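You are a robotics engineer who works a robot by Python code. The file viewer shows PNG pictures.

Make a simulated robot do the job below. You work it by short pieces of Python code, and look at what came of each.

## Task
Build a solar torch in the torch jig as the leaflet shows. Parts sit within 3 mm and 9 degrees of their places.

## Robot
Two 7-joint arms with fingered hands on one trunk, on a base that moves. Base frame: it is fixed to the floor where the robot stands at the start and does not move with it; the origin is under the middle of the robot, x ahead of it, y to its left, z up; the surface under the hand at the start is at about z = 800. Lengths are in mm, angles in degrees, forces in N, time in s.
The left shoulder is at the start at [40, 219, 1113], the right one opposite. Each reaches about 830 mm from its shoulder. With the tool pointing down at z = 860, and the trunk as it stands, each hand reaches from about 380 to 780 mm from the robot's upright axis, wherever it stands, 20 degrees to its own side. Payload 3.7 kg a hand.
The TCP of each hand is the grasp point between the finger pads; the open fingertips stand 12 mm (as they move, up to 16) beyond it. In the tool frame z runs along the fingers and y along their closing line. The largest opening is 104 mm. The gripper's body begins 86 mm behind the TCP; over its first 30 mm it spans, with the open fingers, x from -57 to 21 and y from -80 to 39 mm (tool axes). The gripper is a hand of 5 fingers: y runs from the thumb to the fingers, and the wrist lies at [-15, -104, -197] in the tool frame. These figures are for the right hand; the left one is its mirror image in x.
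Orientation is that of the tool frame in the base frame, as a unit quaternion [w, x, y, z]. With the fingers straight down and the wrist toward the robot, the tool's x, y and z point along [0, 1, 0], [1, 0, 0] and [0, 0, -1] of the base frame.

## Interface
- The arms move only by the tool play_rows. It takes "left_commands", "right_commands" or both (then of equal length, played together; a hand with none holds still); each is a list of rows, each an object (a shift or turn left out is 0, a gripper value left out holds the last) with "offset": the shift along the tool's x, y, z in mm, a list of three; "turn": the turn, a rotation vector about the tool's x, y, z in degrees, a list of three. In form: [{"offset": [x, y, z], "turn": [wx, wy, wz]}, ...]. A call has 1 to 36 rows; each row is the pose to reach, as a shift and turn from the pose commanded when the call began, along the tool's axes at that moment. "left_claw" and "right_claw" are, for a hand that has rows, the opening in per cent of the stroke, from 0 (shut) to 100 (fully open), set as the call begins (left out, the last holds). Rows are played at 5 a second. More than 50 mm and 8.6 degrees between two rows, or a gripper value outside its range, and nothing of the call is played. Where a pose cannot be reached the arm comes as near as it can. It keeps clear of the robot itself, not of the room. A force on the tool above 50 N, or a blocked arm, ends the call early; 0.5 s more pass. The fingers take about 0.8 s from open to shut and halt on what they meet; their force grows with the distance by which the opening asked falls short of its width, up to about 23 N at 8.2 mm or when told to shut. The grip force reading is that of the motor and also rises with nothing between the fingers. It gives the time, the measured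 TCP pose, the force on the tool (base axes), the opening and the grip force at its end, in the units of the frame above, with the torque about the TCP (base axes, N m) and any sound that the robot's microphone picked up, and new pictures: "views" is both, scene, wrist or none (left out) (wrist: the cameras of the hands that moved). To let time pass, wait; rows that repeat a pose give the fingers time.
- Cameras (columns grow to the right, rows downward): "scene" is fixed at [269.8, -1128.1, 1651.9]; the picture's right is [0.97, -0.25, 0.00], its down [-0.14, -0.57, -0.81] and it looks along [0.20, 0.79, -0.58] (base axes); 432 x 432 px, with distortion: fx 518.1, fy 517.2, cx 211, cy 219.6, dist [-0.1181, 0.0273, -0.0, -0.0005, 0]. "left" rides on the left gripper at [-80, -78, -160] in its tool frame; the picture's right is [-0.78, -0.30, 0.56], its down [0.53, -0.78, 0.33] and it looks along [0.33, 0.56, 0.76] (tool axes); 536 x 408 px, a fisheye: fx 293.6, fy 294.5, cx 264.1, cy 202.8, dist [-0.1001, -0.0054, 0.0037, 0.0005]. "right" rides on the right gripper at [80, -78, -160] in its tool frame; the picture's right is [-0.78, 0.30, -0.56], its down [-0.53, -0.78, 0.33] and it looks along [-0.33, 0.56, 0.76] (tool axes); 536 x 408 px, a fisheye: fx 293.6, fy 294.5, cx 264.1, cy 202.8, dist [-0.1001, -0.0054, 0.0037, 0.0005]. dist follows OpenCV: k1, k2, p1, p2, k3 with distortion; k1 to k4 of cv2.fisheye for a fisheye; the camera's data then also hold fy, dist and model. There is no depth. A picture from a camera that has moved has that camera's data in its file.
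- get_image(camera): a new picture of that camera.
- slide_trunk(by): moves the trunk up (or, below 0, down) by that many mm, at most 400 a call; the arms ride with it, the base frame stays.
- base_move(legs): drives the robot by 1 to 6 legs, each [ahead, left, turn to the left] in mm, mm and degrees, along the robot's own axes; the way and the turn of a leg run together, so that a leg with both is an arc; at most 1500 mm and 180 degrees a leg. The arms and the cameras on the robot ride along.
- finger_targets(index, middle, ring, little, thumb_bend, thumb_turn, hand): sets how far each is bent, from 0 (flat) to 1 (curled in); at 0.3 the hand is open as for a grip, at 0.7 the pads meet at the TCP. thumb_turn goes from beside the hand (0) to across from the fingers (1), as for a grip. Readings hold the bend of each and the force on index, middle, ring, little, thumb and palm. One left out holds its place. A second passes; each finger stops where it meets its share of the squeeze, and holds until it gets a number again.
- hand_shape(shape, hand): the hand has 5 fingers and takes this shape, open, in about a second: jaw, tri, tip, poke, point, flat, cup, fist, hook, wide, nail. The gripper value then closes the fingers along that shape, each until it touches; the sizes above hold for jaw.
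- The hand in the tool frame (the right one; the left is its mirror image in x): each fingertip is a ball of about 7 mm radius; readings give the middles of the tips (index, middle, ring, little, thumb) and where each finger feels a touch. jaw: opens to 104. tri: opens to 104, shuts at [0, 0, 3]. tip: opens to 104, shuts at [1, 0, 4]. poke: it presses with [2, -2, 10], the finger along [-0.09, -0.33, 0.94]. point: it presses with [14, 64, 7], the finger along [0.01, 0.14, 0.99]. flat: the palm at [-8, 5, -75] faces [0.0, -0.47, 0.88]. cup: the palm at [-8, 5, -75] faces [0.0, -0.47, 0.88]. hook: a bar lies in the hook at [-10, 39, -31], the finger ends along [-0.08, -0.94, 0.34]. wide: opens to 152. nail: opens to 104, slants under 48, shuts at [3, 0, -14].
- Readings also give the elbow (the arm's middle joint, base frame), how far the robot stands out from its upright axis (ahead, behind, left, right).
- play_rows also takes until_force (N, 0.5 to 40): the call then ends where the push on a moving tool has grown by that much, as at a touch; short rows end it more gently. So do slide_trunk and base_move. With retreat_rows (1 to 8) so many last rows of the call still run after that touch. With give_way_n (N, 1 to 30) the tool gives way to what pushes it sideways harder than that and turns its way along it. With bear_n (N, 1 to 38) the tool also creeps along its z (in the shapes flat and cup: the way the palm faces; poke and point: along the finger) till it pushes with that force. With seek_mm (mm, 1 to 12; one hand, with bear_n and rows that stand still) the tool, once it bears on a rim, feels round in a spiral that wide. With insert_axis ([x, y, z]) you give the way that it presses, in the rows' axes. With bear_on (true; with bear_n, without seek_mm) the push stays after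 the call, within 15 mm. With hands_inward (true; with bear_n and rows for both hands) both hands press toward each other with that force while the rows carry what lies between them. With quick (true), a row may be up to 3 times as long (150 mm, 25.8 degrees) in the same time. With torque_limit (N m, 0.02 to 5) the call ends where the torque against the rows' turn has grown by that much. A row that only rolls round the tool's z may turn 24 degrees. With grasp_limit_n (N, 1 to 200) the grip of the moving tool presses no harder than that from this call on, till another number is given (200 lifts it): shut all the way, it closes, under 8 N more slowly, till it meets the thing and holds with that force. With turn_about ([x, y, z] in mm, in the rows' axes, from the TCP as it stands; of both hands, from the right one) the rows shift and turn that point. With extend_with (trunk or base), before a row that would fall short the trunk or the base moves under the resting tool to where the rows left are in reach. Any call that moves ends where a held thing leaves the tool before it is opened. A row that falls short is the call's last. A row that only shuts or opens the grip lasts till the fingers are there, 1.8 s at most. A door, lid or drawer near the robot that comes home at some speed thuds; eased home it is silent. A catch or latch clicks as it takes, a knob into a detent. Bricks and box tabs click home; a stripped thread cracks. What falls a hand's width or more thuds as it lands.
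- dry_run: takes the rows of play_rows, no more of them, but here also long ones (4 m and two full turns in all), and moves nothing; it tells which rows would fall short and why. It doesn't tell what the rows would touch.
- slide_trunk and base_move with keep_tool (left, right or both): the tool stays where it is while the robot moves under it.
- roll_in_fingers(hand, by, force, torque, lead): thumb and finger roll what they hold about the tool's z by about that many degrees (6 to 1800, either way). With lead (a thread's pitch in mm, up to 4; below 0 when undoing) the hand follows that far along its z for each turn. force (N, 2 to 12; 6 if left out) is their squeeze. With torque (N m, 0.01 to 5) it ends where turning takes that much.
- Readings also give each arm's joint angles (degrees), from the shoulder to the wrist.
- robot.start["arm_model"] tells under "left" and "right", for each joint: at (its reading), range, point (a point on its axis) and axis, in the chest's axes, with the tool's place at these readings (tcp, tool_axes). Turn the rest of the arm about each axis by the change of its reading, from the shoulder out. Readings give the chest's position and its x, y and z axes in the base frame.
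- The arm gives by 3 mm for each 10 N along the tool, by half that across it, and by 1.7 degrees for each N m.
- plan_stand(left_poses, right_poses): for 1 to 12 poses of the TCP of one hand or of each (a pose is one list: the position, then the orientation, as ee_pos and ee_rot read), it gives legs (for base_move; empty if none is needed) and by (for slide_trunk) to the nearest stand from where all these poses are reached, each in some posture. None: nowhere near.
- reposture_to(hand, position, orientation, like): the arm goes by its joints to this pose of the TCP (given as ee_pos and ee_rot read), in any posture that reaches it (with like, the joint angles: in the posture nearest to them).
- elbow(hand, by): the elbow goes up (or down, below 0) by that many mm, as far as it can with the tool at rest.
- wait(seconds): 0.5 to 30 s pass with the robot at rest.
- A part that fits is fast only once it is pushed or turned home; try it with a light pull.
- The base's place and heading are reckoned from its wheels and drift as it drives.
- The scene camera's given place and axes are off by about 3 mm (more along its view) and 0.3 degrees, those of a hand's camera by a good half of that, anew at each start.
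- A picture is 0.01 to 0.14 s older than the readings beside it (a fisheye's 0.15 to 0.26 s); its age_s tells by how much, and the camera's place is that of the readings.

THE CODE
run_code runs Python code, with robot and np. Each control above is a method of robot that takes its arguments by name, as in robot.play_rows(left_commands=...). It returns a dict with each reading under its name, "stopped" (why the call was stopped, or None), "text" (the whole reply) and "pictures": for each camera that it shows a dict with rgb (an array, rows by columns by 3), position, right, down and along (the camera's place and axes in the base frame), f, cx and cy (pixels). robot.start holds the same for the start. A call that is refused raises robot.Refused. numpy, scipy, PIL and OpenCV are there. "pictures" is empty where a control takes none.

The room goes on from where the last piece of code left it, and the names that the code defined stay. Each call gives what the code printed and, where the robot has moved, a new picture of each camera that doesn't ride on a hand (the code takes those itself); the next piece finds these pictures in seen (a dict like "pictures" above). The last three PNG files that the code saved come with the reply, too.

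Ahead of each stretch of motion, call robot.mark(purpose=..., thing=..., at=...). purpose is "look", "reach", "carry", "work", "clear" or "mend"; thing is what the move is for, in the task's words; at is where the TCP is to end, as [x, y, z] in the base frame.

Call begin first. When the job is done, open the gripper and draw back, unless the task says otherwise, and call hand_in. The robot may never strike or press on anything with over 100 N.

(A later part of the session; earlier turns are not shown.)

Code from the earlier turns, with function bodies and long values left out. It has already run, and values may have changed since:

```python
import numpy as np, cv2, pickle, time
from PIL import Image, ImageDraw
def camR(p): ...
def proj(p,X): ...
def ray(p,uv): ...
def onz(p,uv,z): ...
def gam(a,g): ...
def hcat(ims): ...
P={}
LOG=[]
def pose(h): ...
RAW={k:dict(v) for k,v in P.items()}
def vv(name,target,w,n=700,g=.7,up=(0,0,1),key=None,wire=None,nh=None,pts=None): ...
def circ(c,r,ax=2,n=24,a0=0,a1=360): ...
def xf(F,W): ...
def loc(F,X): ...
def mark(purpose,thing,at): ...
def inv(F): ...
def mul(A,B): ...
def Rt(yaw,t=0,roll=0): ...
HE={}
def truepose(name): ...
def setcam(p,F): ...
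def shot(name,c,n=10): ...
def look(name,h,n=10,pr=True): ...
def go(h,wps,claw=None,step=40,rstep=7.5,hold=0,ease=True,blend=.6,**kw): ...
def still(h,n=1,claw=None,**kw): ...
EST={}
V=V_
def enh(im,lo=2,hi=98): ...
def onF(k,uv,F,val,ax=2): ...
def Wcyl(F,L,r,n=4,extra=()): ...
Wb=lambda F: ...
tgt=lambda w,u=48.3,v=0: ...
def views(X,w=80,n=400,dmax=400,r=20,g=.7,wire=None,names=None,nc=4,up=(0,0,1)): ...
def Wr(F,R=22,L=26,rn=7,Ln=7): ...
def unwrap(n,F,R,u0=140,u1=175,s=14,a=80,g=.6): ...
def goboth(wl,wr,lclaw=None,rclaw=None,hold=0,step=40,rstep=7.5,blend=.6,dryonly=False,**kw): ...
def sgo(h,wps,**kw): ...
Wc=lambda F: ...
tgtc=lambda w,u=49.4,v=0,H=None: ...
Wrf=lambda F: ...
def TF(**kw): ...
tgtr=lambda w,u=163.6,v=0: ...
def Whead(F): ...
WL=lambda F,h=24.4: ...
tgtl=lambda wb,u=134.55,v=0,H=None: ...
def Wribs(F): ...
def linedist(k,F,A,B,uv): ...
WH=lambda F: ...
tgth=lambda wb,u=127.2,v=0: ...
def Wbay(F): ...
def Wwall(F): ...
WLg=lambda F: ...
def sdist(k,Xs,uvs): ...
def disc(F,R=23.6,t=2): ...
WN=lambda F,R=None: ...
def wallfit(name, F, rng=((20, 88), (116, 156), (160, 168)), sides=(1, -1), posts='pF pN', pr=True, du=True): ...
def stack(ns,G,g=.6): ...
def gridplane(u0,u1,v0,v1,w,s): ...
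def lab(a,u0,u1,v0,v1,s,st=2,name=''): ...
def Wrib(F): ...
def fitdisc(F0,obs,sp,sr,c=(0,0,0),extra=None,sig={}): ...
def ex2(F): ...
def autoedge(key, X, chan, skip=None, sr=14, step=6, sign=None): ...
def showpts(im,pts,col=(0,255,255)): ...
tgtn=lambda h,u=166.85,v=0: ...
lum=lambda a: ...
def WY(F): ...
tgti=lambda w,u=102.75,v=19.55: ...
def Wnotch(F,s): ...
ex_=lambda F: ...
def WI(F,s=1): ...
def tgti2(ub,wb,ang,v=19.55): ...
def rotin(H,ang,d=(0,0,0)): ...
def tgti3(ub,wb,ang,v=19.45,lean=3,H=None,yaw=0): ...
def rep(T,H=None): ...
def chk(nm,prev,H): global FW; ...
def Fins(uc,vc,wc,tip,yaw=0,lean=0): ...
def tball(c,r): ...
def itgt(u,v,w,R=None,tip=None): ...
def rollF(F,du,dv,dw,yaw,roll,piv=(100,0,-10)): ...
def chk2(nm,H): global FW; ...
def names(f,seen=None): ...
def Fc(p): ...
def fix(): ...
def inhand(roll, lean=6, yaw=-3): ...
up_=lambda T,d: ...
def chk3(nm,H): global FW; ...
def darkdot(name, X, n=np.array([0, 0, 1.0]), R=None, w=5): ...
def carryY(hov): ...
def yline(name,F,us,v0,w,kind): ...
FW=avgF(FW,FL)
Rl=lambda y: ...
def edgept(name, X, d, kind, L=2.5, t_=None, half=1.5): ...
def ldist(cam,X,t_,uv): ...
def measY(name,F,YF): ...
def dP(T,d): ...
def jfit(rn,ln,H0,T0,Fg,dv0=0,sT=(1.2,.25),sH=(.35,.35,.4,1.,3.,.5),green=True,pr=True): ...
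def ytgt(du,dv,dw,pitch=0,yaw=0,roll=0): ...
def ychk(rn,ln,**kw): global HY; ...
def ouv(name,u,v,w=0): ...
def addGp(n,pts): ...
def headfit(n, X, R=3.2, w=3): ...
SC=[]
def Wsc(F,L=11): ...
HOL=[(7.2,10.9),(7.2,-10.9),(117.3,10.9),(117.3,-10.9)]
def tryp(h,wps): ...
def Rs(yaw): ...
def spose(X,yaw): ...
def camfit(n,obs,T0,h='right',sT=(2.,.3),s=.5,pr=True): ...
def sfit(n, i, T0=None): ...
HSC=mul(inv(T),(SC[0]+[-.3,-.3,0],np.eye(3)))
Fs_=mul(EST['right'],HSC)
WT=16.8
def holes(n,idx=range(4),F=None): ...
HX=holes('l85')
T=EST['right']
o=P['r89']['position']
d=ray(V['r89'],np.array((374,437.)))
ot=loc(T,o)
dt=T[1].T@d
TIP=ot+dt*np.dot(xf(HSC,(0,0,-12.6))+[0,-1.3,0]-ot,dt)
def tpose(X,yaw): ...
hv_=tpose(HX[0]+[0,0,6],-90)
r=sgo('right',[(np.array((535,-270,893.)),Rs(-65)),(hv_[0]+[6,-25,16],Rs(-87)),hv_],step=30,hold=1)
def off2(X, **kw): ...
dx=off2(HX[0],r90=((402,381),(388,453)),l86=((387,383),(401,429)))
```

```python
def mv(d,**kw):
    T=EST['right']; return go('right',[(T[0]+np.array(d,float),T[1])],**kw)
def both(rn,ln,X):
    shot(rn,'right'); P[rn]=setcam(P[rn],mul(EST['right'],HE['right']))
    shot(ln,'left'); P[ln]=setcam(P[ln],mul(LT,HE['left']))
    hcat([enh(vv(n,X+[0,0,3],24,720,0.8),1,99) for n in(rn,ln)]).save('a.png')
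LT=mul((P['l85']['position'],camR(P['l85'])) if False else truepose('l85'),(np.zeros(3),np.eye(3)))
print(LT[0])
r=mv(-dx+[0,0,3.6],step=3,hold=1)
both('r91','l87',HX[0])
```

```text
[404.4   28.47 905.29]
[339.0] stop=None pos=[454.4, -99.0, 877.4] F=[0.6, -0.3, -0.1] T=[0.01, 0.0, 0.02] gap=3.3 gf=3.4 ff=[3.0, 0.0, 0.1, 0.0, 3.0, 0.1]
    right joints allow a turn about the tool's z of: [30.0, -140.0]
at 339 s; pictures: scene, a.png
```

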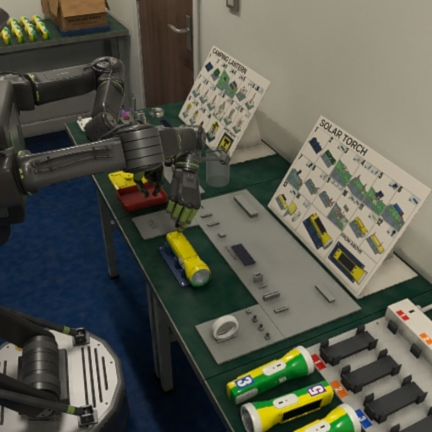

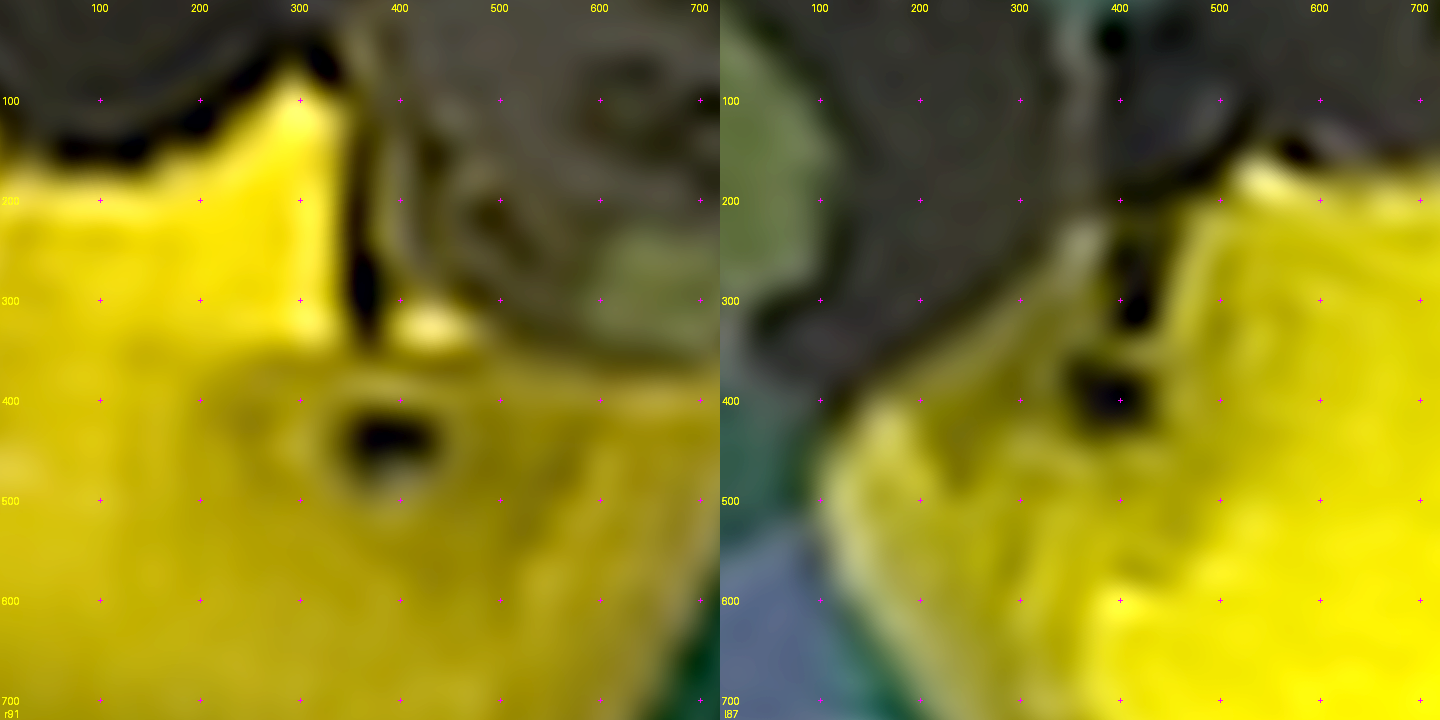

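```python
dx=off2(HX[0],r91=((366,335),(388,442)),l87=((413,317),(390,398)))
print(pose('left')[0], RAW['l87']['st']['chest position'], RAW['l86']['st']['chest position'], RAW['l85']['st']['chest position'])
print(RAW['r90']['st']['right_joint angles'],RAW['r91']['st']['right_joint angles'])
print(LOG[-1][1])
```

```text
tip-hole base [ 0.13 -0.83  4.47] uvw [ 0.84 -0.03  4.47] res px [-1.1 -0.5 -1.   0.7] sd [0.09 0.08 0.11]
[405.3  29.3 905.1] [3.7, 0.1, 1142.3] [3.7, 0.1, 1142.3] [2.2, -1.5, 1143.1]
[96.8, 1.7, -118.0, 66.6, -75.9, 112.1, -37.7] [96.7, 1.9, -118.1, 66.9, -76.1, 111.8, -37.6]
[(array([453.4 , -98.83, 878.87]), array([[ 0.93,  0.  , -0.37],
       [-0.01, -1.  , -0.05],
       [-0.37,  0.05, -0.93]]))]
at 339 s; pictures: none, as the robot has not moved
```

```python
r=mv(-dx*[.8,.8,1]+[0,0,2.2],step=3,hold=1)
both('r92','l88',HX[0])
```

```text
[339.6] stop=None pos=[454.2, -98.4, 875.6] F=[0.1, 0.9, 0.0] T=[-0.02, 0.0, -0.04] gap=3.3 gf=2.5 ff=[3.1, 0.0, 0.0, 0.1, 3.0, 0.0]
    right joints allow a turn about the tool's z of: [30.0, -140.0]
at 340 s; pictures: scene, a.png
```

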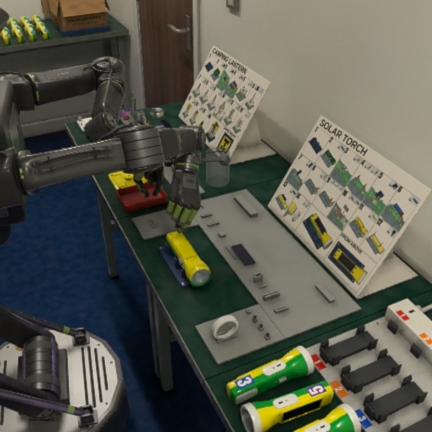

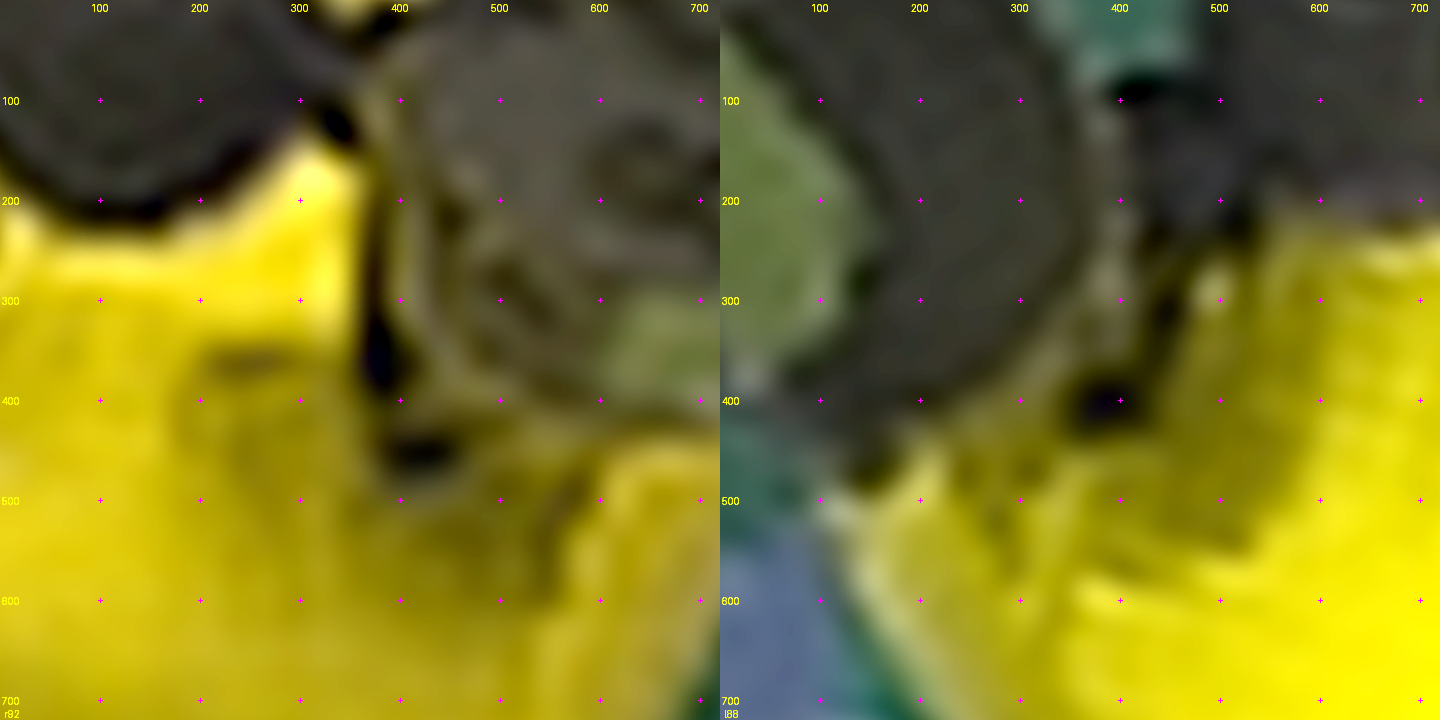

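```python
dx=off2(HX[0],r92=((382,390),(420,452)),l88=((432,368),(385,403)))
print(RAW['r92']['st']['right_joint angles'],RAW['r92']['st']['chest position'])
r=mv(-dx*[.9,.9,0],step=3,hold=1)
both('r93','l89',HX[0])
print(RAW['r93']['st']['right_joint angles'],RAW['r93']['st']['chest position'])
```

```text
tip-hole base [-0.25 -1.62  1.81] uvw [ 1.54 -0.55  1.81] res px [ 1.   0.5  0.8 -0.7] sd [0.09 0.08 0.11]
[96.4, 1.6, -118.2, 66.5, -76.2, 111.7, -37.7] [3.7, 0.1, 1142.3]
[340.1] stop=None pos=[454.1, -96.2, 874.9] F=[-0.3, 0.1, 0.3] T=[0.02, 0.01, -0.03] gap=3.3 gf=3.3 ff=[3.0, 0.1, 0.0, 0.0, 3.0, 0.0]
    right joints allow a turn about the tool's z of: [30.0, -140.0]
[96.3, 1.5, -118.1, 66.5, -76.1, 111.7, -37.5] [3.7, 0.1, 1142.3]
at 340 s; pictures: scene, a.png
```

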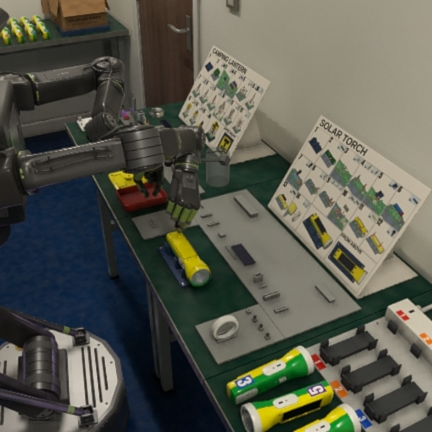

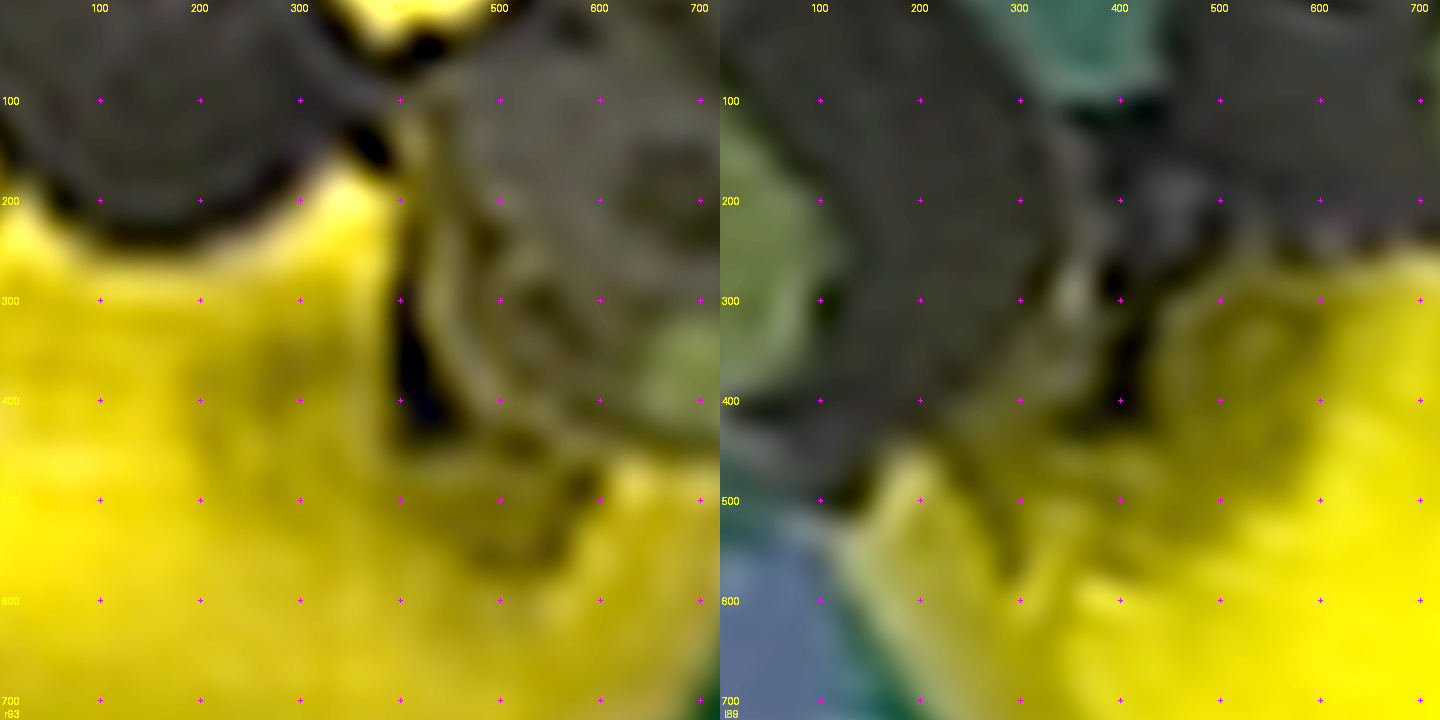

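```python
r=mv([0,0.5,-4.2],step=1.0,ease=False,until_force=1.8)
both('r94','l90',HX[0])
hcat([vv(n,HX[0]+[0,0,4],45,720,0.6,key='w'+n,wire=[circ(HX[0],1.4)]) for n in('r94','l90')]).save('b.png')
```

```text
[341.5] stop=None pos=[455.1, -97.2, 871.4] F=[-0.4, -0.5, -0.5] T=[-0.01, 0.0, -0.01] gap=2.5 gf=3.1 ff=[2.8, 0.1, 0.0, 0.0, 2.6, 0.1]
    right joints allow a turn about the tool's z of: [30.0, -130.0]
at 342 s; pictures: scene, a.png, b.png
```

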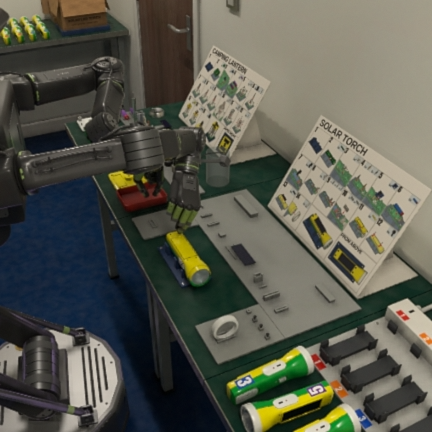

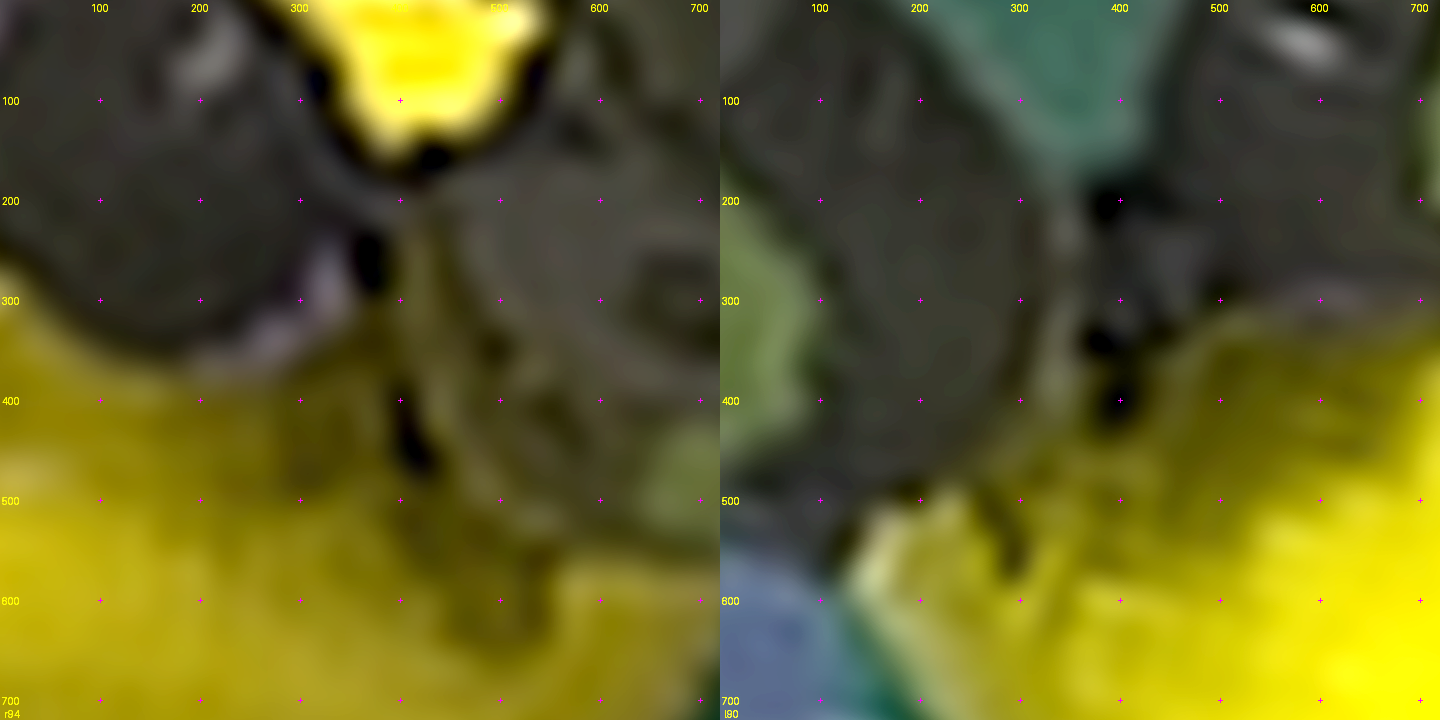

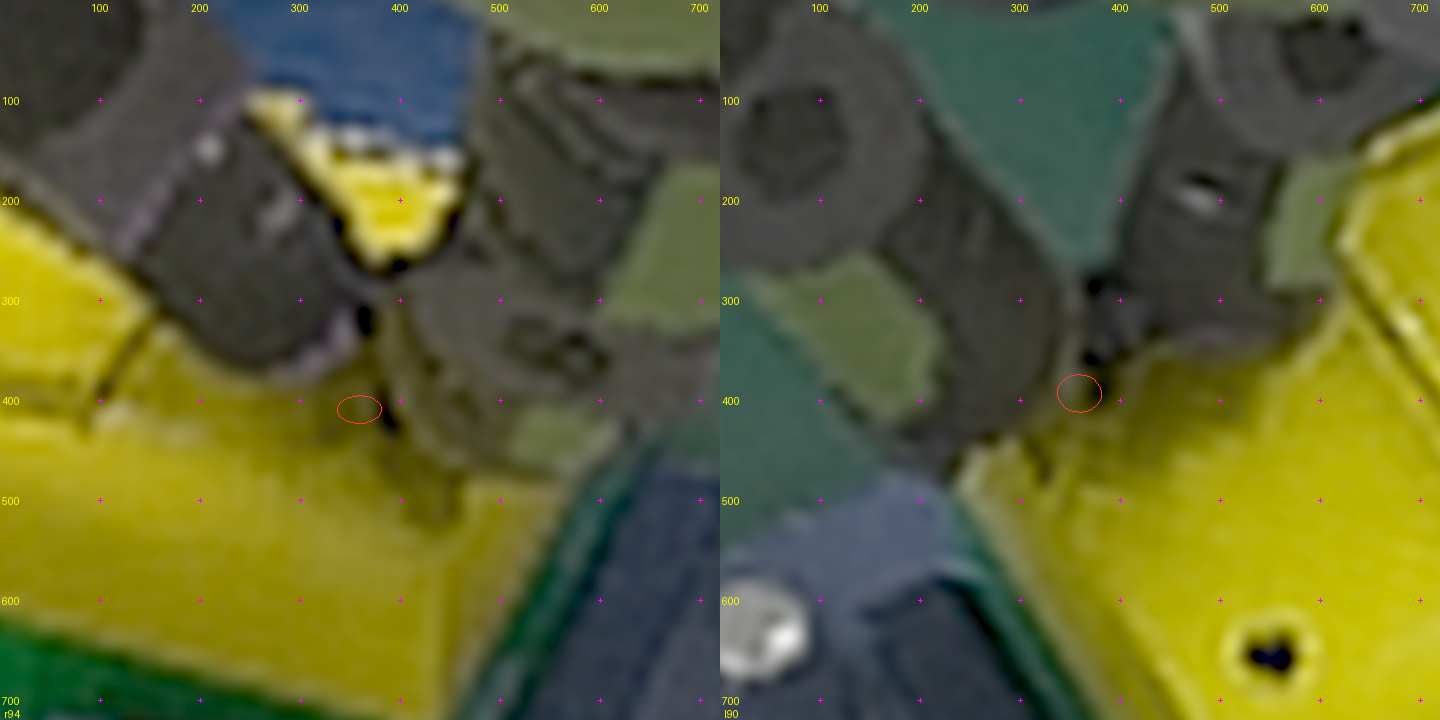

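```python
r=mv([0,0.1,-2.7],step=0.9,ease=False,until_force=1.5)
r=still('right',2,claw=14)
both('r95','l91',HX[0])
hcat([vv(n,HX[0]+[0,0,4],45,720,0.6,key='w'+n,wire=[circ(HX[0],1.4)]) for n in('r95','l91')]).save('a.png')
```

```text
[342.5] stop=stopped in row 2 (right hand): the force on the tool changed by as much as was asked; the commanded pose now lies on the row's line, as far along as the tool got pos=[455.4, -95.8, 871.5] F=[-0.5, 0.9, 0.5] T=[-0.02, 0.01, 0.0] gap=2.1 gf=3.1 ff=[3.5, 0.0, 0.0, 0.1, 2.7, 0.1]
    right joints allow a turn about the tool's z of: [30.0, -140.0] | stopped in row 2 (right hand): the force on the tool changed by as much as was asked; the commanded pose now lies on the row's line, as far along as the tool got
[344.0] stop=None pos=[455.5, -95.8, 871.4] F=[0.0, 0.7, 0.8] T=[-0.01, 0.0, 0.0] gap=14.2 gf=0.1 ff=[0.4, 0.0, 0.1, 0.1, 0.0, 0.0]
    right joints allow a turn about the tool's z of: [30.0, -140.0]
   tips [0.0, 14.3, 3.7] [0.1, -15.5, 3.1] touch [[3.5, 17.9, 11.3], None, None, None, None] meanF [0.26, 0.26, 0.37]
at 344 s; pictures: scene, a.png
```

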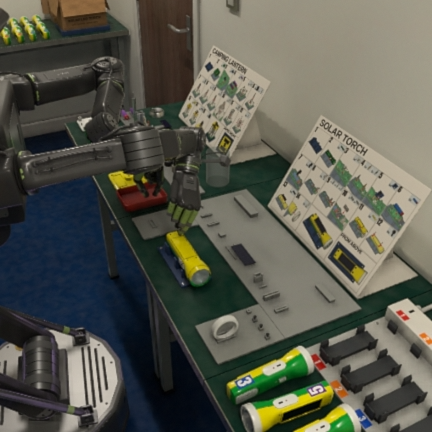

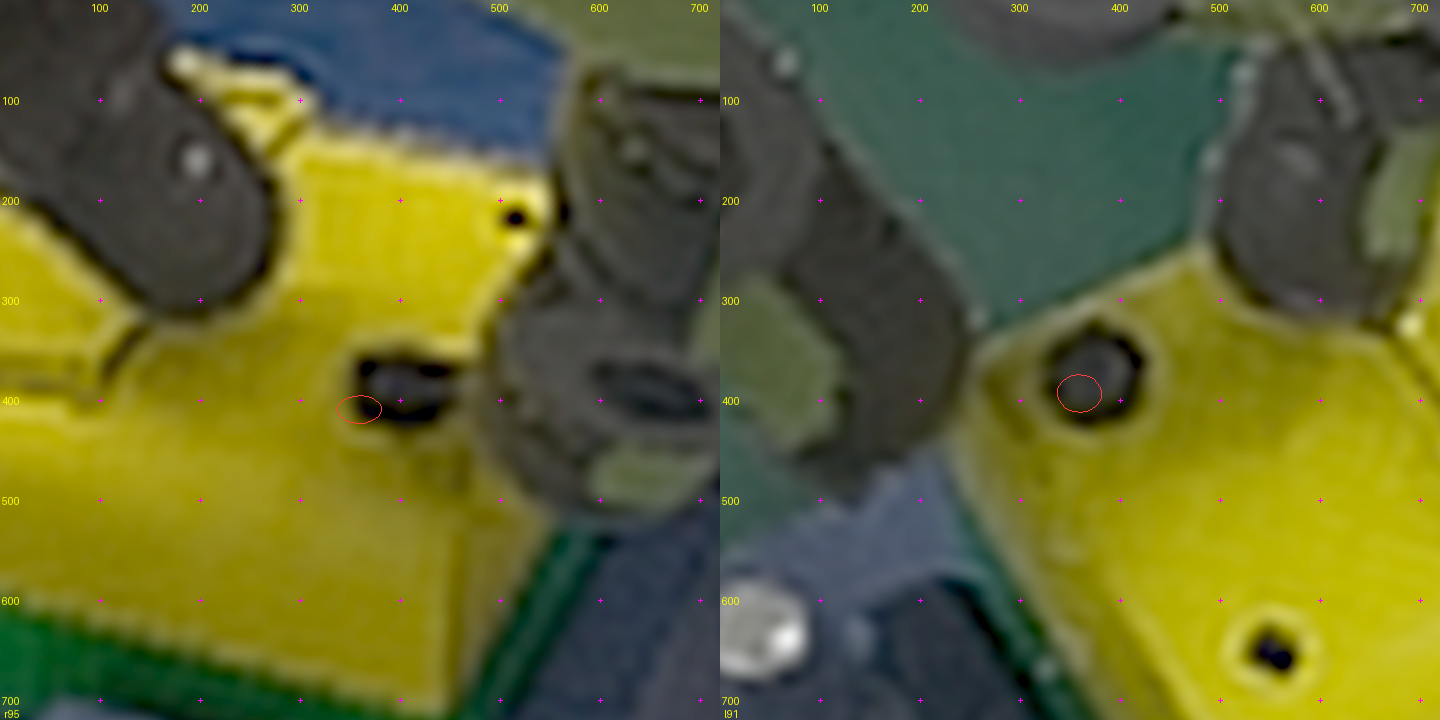

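```python
look('r95','right')
uv,sc=headfit('r95',HX[0]+[0,0,1.1],w=3.5); Xh=onz(P['r95'],uv,HX[0][2]+1.1); print(loc(FW,Xh),sc)
T=EST['right']; IX=np.array((0.2,14.0,3.8))
def ipose(X,yaw,t=-7): R=Rt(yaw,t,-22); return (np.array(X,float)-R@IX,R)
top=Xh+[0,0,1.1+6.6]
mark('work','screw 1',ipose(top,-90)[0])
r=sgo('right',[(T[0]+[0,1,5],T[1]),ipose(top+[0,0,2.5],-90)],step=7,blend=.5)
r=still('right',6,bear_n=8,insert_axis=list(EST['right'][1].T@np.array((0,0,-1.))))
both('r96','l92',HX[0])
hcat([vv(n,HX[0]+[0,0,4],45,720,0.6,key='w'+n,wire=[circ(HX[0],1.4)]) for n in('r96','l92')]).save('a.png')
```

```text
r95 9 before 2.48 after 0.56 [ 0.05  2.21  0.21 -0.08  0.01  0.1 ]
  true [454.53 -98.25 871.93] bias [-0.97 -2.45  0.53] yaw -89.7 bolts 3
[ 7.01  9.89 17.9 ] 46.9189970157126
4 rows: every row is in reach
right fingertips at the last pose, as now bent (base frame): [[451.0, -96.0, 870.0], [463.0, -84.0, 923.0], [451.0, -83.0, 937.0], [443.0, -83.0, 947.0], [452.0, -67.0, 874.0]]
[345.3] stop=None pos=[454.0, -83.7, 876.0] F=[-0.2, -0.6, 1.1] T=[-0.03, 0.0, 0.01] gap=13.7 gf=0.0 ff=[1.2, 0.1, 0.1, 0.0, 0.1, 0.0]
    right joints allow a turn about the tool's z of: [40.0, -130.0]
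[346.8] stop=None pos=[454.5, -83.4, 873.2] F=[0.6, -3.4, 7.1] T=[-0.16, 0.03, 0.03] gap=12.1 gf=0.0 ff=[8.0, 0.0, 0.1, 0.0, 0.0, 0.0]
    right joints allow a turn about the tool's z of: [40.0, -130.0] | heard: snap
   tips [0.9, 15.4, 4.9] [0.1, -15.5, 3.1] touch [[3.1, 16.1, 11.5], None, None, None, None] meanF [-0.77, -2.36, 5.96]
at 347 s; pictures: scene, a.png
```

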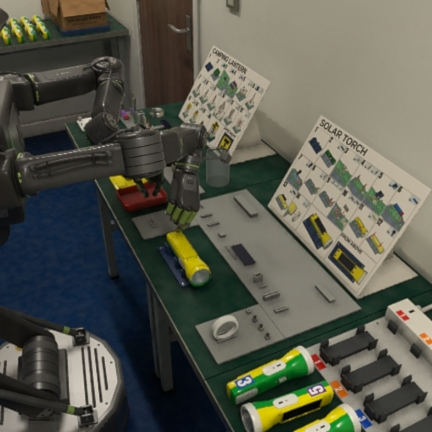

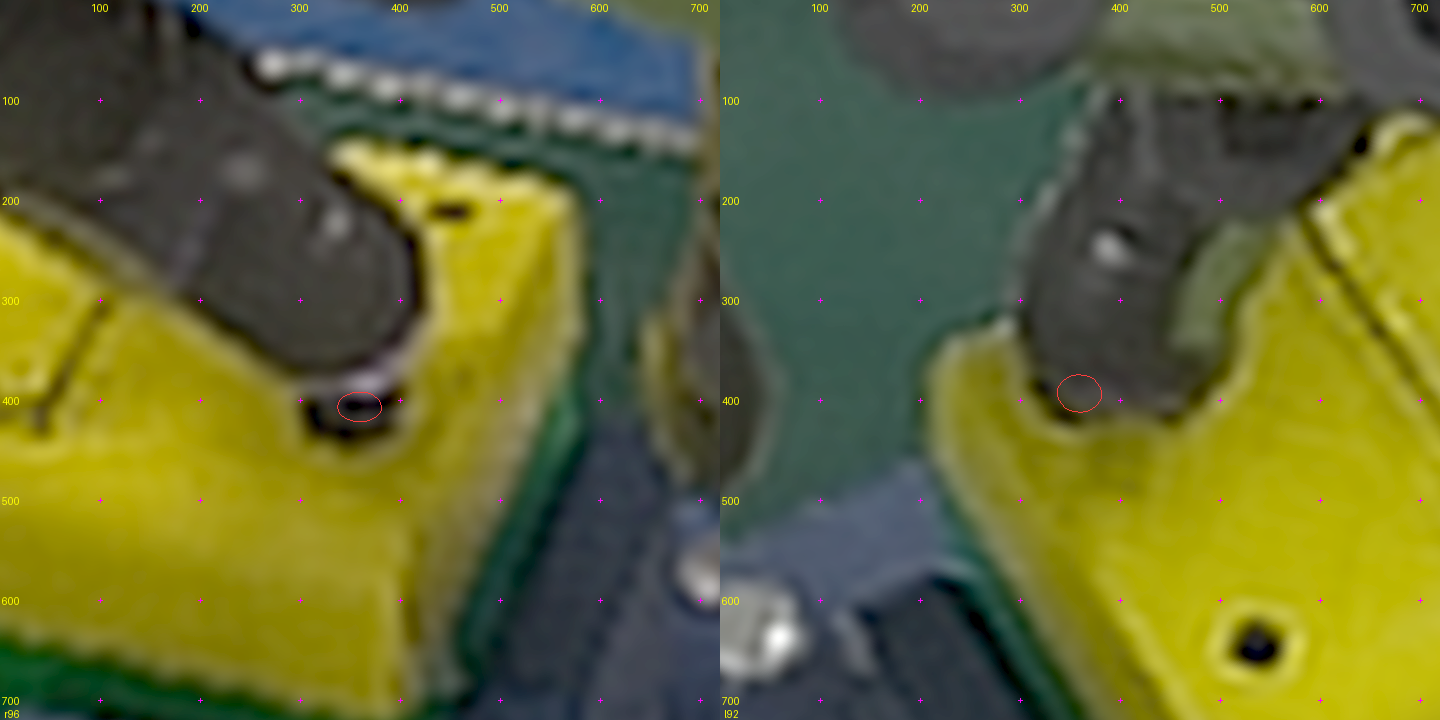

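```python
print([ (k,r[k]) for k in r if 'snap' in str(r[k]) and k!='text'])
for n in RAW:
    st=RAW[n].get('st',{})
    hits=[(k,v) for k,v in st.items() if k!='text' and ('hear' in k or 'sound' in k)]
    if hits: print(n,st.get('time_s'),hits)
import re as _re
for l in LOG:
    t_=l[2]; m_=_re.search(r'(heard|sound)[^\n]*',t_)
    if m_: print(t_[:16],m_.group(0))
print(len(LOG))
import glob as _g, os as _o
print(_o.getcwd(), sorted(_o.listdir('.'))[:50])
import linecache
ks_=[k for k in linecache.cache if k.startswith('code')]; print(len(ks_))
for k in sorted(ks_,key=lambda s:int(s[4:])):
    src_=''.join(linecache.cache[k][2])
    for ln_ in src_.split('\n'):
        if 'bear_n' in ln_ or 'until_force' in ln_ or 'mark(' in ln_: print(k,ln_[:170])
```

```text
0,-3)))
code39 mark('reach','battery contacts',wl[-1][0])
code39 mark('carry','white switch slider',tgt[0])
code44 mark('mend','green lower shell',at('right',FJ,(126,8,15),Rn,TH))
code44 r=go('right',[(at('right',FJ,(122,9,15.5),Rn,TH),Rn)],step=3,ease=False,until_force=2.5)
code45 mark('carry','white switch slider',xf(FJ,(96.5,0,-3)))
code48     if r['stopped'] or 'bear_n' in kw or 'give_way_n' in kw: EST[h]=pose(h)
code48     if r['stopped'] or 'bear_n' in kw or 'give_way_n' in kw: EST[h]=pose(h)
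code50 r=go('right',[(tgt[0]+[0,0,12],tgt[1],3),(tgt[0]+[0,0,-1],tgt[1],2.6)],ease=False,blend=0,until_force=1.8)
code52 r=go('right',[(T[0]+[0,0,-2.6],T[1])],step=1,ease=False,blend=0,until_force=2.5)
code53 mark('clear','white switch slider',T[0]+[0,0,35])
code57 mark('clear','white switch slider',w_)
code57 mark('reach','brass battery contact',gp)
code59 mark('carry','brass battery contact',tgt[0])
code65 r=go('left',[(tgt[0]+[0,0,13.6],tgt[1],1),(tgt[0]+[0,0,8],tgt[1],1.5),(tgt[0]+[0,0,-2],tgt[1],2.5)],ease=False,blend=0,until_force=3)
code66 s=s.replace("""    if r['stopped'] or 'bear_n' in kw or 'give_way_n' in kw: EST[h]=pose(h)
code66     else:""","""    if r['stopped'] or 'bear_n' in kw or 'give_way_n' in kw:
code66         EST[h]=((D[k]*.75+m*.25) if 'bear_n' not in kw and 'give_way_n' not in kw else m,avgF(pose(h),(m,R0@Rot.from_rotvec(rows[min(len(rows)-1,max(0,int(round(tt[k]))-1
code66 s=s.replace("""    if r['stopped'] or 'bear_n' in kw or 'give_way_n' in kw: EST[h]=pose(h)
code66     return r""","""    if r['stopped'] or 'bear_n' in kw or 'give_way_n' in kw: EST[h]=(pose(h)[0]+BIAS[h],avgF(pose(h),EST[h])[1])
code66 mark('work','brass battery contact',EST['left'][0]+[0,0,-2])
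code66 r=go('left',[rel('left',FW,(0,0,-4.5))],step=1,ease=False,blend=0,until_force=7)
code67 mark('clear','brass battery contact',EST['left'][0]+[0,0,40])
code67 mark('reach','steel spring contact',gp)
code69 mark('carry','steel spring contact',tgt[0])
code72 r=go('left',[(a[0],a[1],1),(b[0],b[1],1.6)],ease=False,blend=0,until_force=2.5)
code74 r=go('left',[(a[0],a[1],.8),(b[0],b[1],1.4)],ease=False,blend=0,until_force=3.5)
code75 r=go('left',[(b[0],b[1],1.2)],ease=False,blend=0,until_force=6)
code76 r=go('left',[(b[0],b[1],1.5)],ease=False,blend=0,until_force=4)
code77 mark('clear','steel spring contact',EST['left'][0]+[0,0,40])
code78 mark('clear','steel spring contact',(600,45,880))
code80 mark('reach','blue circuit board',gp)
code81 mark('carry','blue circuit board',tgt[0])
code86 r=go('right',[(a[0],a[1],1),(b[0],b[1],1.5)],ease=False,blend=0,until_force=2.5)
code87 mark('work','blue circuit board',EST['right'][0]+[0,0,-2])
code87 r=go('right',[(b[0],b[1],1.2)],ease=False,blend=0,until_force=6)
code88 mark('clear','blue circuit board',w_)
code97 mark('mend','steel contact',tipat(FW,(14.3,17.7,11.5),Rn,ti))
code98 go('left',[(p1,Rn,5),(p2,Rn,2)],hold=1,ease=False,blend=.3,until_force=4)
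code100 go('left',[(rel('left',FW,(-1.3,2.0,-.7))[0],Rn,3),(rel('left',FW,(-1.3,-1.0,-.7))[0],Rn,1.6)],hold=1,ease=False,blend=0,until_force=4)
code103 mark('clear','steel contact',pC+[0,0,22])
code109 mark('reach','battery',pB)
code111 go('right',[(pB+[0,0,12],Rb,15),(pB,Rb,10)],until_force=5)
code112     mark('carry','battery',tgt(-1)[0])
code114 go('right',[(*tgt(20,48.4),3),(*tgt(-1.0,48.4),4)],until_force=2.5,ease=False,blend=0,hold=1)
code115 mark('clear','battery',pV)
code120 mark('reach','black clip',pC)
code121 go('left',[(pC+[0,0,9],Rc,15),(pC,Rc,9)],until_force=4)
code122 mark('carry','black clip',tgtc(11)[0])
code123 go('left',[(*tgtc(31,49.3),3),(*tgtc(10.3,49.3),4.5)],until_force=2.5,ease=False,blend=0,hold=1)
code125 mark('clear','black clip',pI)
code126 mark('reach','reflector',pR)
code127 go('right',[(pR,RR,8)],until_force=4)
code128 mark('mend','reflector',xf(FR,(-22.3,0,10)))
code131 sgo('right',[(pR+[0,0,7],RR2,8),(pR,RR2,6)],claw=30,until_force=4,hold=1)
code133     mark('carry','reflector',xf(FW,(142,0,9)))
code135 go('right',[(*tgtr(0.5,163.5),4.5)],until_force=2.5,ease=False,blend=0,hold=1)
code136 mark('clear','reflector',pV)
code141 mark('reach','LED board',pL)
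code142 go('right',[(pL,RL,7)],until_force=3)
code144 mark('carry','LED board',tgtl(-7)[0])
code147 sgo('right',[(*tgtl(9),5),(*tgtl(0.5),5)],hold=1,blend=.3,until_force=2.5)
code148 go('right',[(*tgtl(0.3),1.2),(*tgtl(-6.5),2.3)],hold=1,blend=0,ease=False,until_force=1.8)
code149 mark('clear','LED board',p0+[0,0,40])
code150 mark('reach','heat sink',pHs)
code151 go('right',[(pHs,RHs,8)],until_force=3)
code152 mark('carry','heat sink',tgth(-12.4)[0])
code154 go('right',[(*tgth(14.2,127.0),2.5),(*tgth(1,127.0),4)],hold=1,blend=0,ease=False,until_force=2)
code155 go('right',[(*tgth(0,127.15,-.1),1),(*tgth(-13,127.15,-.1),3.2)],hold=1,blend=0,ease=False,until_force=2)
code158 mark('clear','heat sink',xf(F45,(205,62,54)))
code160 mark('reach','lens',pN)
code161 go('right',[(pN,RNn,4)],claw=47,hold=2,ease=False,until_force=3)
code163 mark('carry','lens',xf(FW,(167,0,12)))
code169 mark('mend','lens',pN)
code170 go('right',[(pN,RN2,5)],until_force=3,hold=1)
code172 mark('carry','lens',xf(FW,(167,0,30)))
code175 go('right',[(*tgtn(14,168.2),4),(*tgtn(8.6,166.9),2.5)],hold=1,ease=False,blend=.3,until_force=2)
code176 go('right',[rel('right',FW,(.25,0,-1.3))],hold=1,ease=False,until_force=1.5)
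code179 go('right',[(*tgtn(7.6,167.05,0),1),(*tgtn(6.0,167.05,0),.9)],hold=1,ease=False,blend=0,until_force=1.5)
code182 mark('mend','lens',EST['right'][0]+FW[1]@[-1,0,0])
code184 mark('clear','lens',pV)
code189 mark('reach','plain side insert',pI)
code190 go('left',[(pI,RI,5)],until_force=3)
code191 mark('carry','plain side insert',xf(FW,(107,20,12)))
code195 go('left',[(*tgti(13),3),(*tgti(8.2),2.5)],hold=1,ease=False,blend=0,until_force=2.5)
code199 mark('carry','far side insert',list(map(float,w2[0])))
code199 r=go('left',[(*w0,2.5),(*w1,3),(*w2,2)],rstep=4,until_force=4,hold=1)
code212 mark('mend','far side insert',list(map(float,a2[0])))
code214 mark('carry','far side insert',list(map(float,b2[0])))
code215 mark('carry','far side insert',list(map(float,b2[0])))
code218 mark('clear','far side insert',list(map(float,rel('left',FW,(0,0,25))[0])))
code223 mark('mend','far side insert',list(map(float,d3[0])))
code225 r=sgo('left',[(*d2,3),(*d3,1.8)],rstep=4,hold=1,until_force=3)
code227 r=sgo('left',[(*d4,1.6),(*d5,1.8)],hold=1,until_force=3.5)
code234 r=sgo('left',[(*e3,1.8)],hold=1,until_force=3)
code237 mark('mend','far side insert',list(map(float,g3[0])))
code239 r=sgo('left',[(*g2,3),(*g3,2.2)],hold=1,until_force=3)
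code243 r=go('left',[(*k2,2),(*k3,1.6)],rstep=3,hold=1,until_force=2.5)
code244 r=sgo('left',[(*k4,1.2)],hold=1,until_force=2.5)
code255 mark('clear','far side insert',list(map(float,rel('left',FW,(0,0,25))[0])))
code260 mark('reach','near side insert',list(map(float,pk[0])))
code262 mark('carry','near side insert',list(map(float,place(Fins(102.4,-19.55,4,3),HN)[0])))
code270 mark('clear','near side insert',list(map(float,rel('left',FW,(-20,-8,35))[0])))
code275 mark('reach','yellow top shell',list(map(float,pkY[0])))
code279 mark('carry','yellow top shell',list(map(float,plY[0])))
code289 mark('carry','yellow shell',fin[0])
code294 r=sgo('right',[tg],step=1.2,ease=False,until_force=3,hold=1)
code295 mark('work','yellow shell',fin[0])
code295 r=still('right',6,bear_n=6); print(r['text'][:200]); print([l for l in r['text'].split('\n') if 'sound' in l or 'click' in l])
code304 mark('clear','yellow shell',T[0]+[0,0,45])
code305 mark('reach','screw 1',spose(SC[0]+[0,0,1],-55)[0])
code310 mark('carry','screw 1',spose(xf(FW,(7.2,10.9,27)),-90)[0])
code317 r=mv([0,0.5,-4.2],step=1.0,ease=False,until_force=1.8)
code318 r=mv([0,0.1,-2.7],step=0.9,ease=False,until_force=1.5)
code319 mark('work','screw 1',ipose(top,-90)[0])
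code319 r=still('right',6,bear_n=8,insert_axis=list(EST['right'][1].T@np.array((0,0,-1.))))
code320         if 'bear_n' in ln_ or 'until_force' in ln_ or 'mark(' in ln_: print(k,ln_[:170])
at 347 s; pictures: none, as the robot has not moved
```

```python
print([ (k,r[k]) for k in r if 'snap' in str(r[k]) and k!='text'], 'snap' in r['text'])
for n in RAW:
    st=RAW[n].get('st',{})
    hits=[(k,v) for k,v in st.items() if k!='text' and ('hear' in k or 'sound' in k)]
    if hits: print(n,st.get('time_s'),hits)
for l in LOG:
    t_=l[2]; m_=_re.search(r'(heard|sound)[^\n]*',t_)
    f_=_re.search(l[0]+r'_force: \[([^\]]*)\]',t_) if l[0] in('left','right') else None
    fz=float(f_.group(1).split(',')[2]) if f_ else 0
    if m_ or fz>2: print(t_[:14].replace('\n',' '),l[0],fz,m_.group(0) if m_ else '')
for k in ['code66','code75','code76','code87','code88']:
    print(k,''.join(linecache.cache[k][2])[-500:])
```

```text
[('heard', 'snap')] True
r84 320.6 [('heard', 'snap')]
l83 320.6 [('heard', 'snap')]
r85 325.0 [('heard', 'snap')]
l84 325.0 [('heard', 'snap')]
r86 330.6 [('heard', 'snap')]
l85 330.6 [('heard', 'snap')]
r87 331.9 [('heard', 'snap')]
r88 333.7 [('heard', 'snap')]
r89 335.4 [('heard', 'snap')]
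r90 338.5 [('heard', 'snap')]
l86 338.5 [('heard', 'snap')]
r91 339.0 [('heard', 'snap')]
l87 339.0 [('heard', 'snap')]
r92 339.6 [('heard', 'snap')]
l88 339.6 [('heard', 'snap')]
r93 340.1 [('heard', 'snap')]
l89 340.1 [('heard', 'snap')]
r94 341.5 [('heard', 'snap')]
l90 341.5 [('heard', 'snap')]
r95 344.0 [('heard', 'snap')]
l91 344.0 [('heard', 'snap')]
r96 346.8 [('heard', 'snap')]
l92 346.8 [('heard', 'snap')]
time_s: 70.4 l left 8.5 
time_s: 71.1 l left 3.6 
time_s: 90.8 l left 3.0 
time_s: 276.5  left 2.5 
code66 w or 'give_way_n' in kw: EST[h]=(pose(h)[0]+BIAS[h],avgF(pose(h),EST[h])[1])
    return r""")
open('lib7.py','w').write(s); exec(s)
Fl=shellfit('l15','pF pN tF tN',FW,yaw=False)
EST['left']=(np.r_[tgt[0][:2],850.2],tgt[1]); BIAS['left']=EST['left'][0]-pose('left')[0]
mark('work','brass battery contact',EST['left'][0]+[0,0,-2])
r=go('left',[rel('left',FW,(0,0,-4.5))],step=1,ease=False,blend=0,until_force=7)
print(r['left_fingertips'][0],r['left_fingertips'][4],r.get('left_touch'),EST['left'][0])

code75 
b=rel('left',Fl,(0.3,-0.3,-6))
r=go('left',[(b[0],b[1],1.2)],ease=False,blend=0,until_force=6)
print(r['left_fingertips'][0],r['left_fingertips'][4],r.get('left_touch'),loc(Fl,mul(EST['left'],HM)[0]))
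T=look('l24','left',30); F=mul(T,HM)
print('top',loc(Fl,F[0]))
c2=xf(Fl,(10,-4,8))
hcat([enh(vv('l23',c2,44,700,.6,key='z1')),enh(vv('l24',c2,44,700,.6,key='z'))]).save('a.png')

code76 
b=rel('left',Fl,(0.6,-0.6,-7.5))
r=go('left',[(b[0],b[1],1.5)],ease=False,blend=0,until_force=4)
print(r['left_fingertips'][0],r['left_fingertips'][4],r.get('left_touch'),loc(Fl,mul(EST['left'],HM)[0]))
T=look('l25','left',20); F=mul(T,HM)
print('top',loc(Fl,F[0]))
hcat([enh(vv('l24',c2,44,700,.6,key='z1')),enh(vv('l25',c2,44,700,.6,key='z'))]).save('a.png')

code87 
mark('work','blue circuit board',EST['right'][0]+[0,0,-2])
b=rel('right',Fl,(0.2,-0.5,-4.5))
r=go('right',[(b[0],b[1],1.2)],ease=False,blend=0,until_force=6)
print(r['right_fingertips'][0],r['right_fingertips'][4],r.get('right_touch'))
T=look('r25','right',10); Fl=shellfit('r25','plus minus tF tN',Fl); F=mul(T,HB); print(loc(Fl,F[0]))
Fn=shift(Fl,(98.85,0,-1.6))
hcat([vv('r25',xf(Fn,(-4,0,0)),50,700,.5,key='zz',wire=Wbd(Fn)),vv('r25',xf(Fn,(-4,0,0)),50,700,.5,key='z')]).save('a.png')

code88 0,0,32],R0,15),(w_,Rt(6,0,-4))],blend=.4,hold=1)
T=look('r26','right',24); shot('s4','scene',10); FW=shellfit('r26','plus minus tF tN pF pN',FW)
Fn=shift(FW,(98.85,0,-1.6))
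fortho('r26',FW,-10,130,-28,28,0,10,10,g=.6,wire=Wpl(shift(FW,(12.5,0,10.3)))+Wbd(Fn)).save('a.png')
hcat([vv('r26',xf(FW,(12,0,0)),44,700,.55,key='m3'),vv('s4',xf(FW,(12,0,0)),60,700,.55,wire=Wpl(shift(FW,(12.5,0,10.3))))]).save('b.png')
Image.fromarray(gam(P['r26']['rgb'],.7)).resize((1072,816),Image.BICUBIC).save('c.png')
at 347 s; pictures: none, as the robot has not moved
```

```python
PS=np.array((0.4,-0.6,3.5))
def toscrew(i,rn,ln):
    T=EST['right']
    mark('reach','screw %d'%(i+1),spose(SC[i]+[0,0,.6],-55)[0])
    up1=T[0]+[2,-3,16]; 
    wps=[(up1,T[1]),(np.array((535,-275,897.)),Rs(-66)),spose(SC[i]+[0,3,32],-55),spose(SC[i]+[0,0,14],-55)]
    r=sgo('right',wps,claw=16,step=32,hold=1)
    T,Xh=sfit(rn,i)
    look(ln,'left',pr=False)
    hcat([vv(rn,SC[i],50,700,0.6,wire=Wsc((SC[i],np.eye(3)),12)),vv(ln,xf(FW,(60,0,15)),150,700,0.7)]).save('a.png')
toscrew(1,'r97','l93')
HX=holes('l93',[1,2,3])
```

```text
13 rows: every row is in reach
right fingertips at the last pose, as now bent (base frame): [[568.0, -398.0, 830.0], [565.0, -374.0, 881.0], [553.0, -377.0, 895.0], [546.0, -381.0, 905.0], [552.0, -373.0, 831.0]]
[350.6] stop=None pos=[560.2, -384.1, 834.6] F=[-0.6, -0.4, -0.9] T=[0.0, 0.0, 0.01] gap=17.1 gf=0.1 ff=[0.0, 0.0, 0.0, 0.1, 0.0, 0.0]
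    right joints allow a turn about the tool's z of: [50.0, -70.0]
r97 camfit [-2.19  2.19 -2.71  0.02  0.15  0.03] res [ 0.7 -0.  -0.1 -0.1 -0.7  0.1  0.1 -0.1 -0.3  0.8] sd [0.22 0.29 0.4 ]
n 5 head [-0.07 -0.84  0.  ] score 85 head-pinch (x,y,up) [ -0.15   4.21 -10.81]
  hole 1 [ 6.89 -9.92 16.8 ] 0.02
  hole 2 [117.47  10.4   16.8 ] 0.06
  hole 3 [117.24 -11.55  16.8 ] 0.01
at 351 s; pictures: scene, a.png
```

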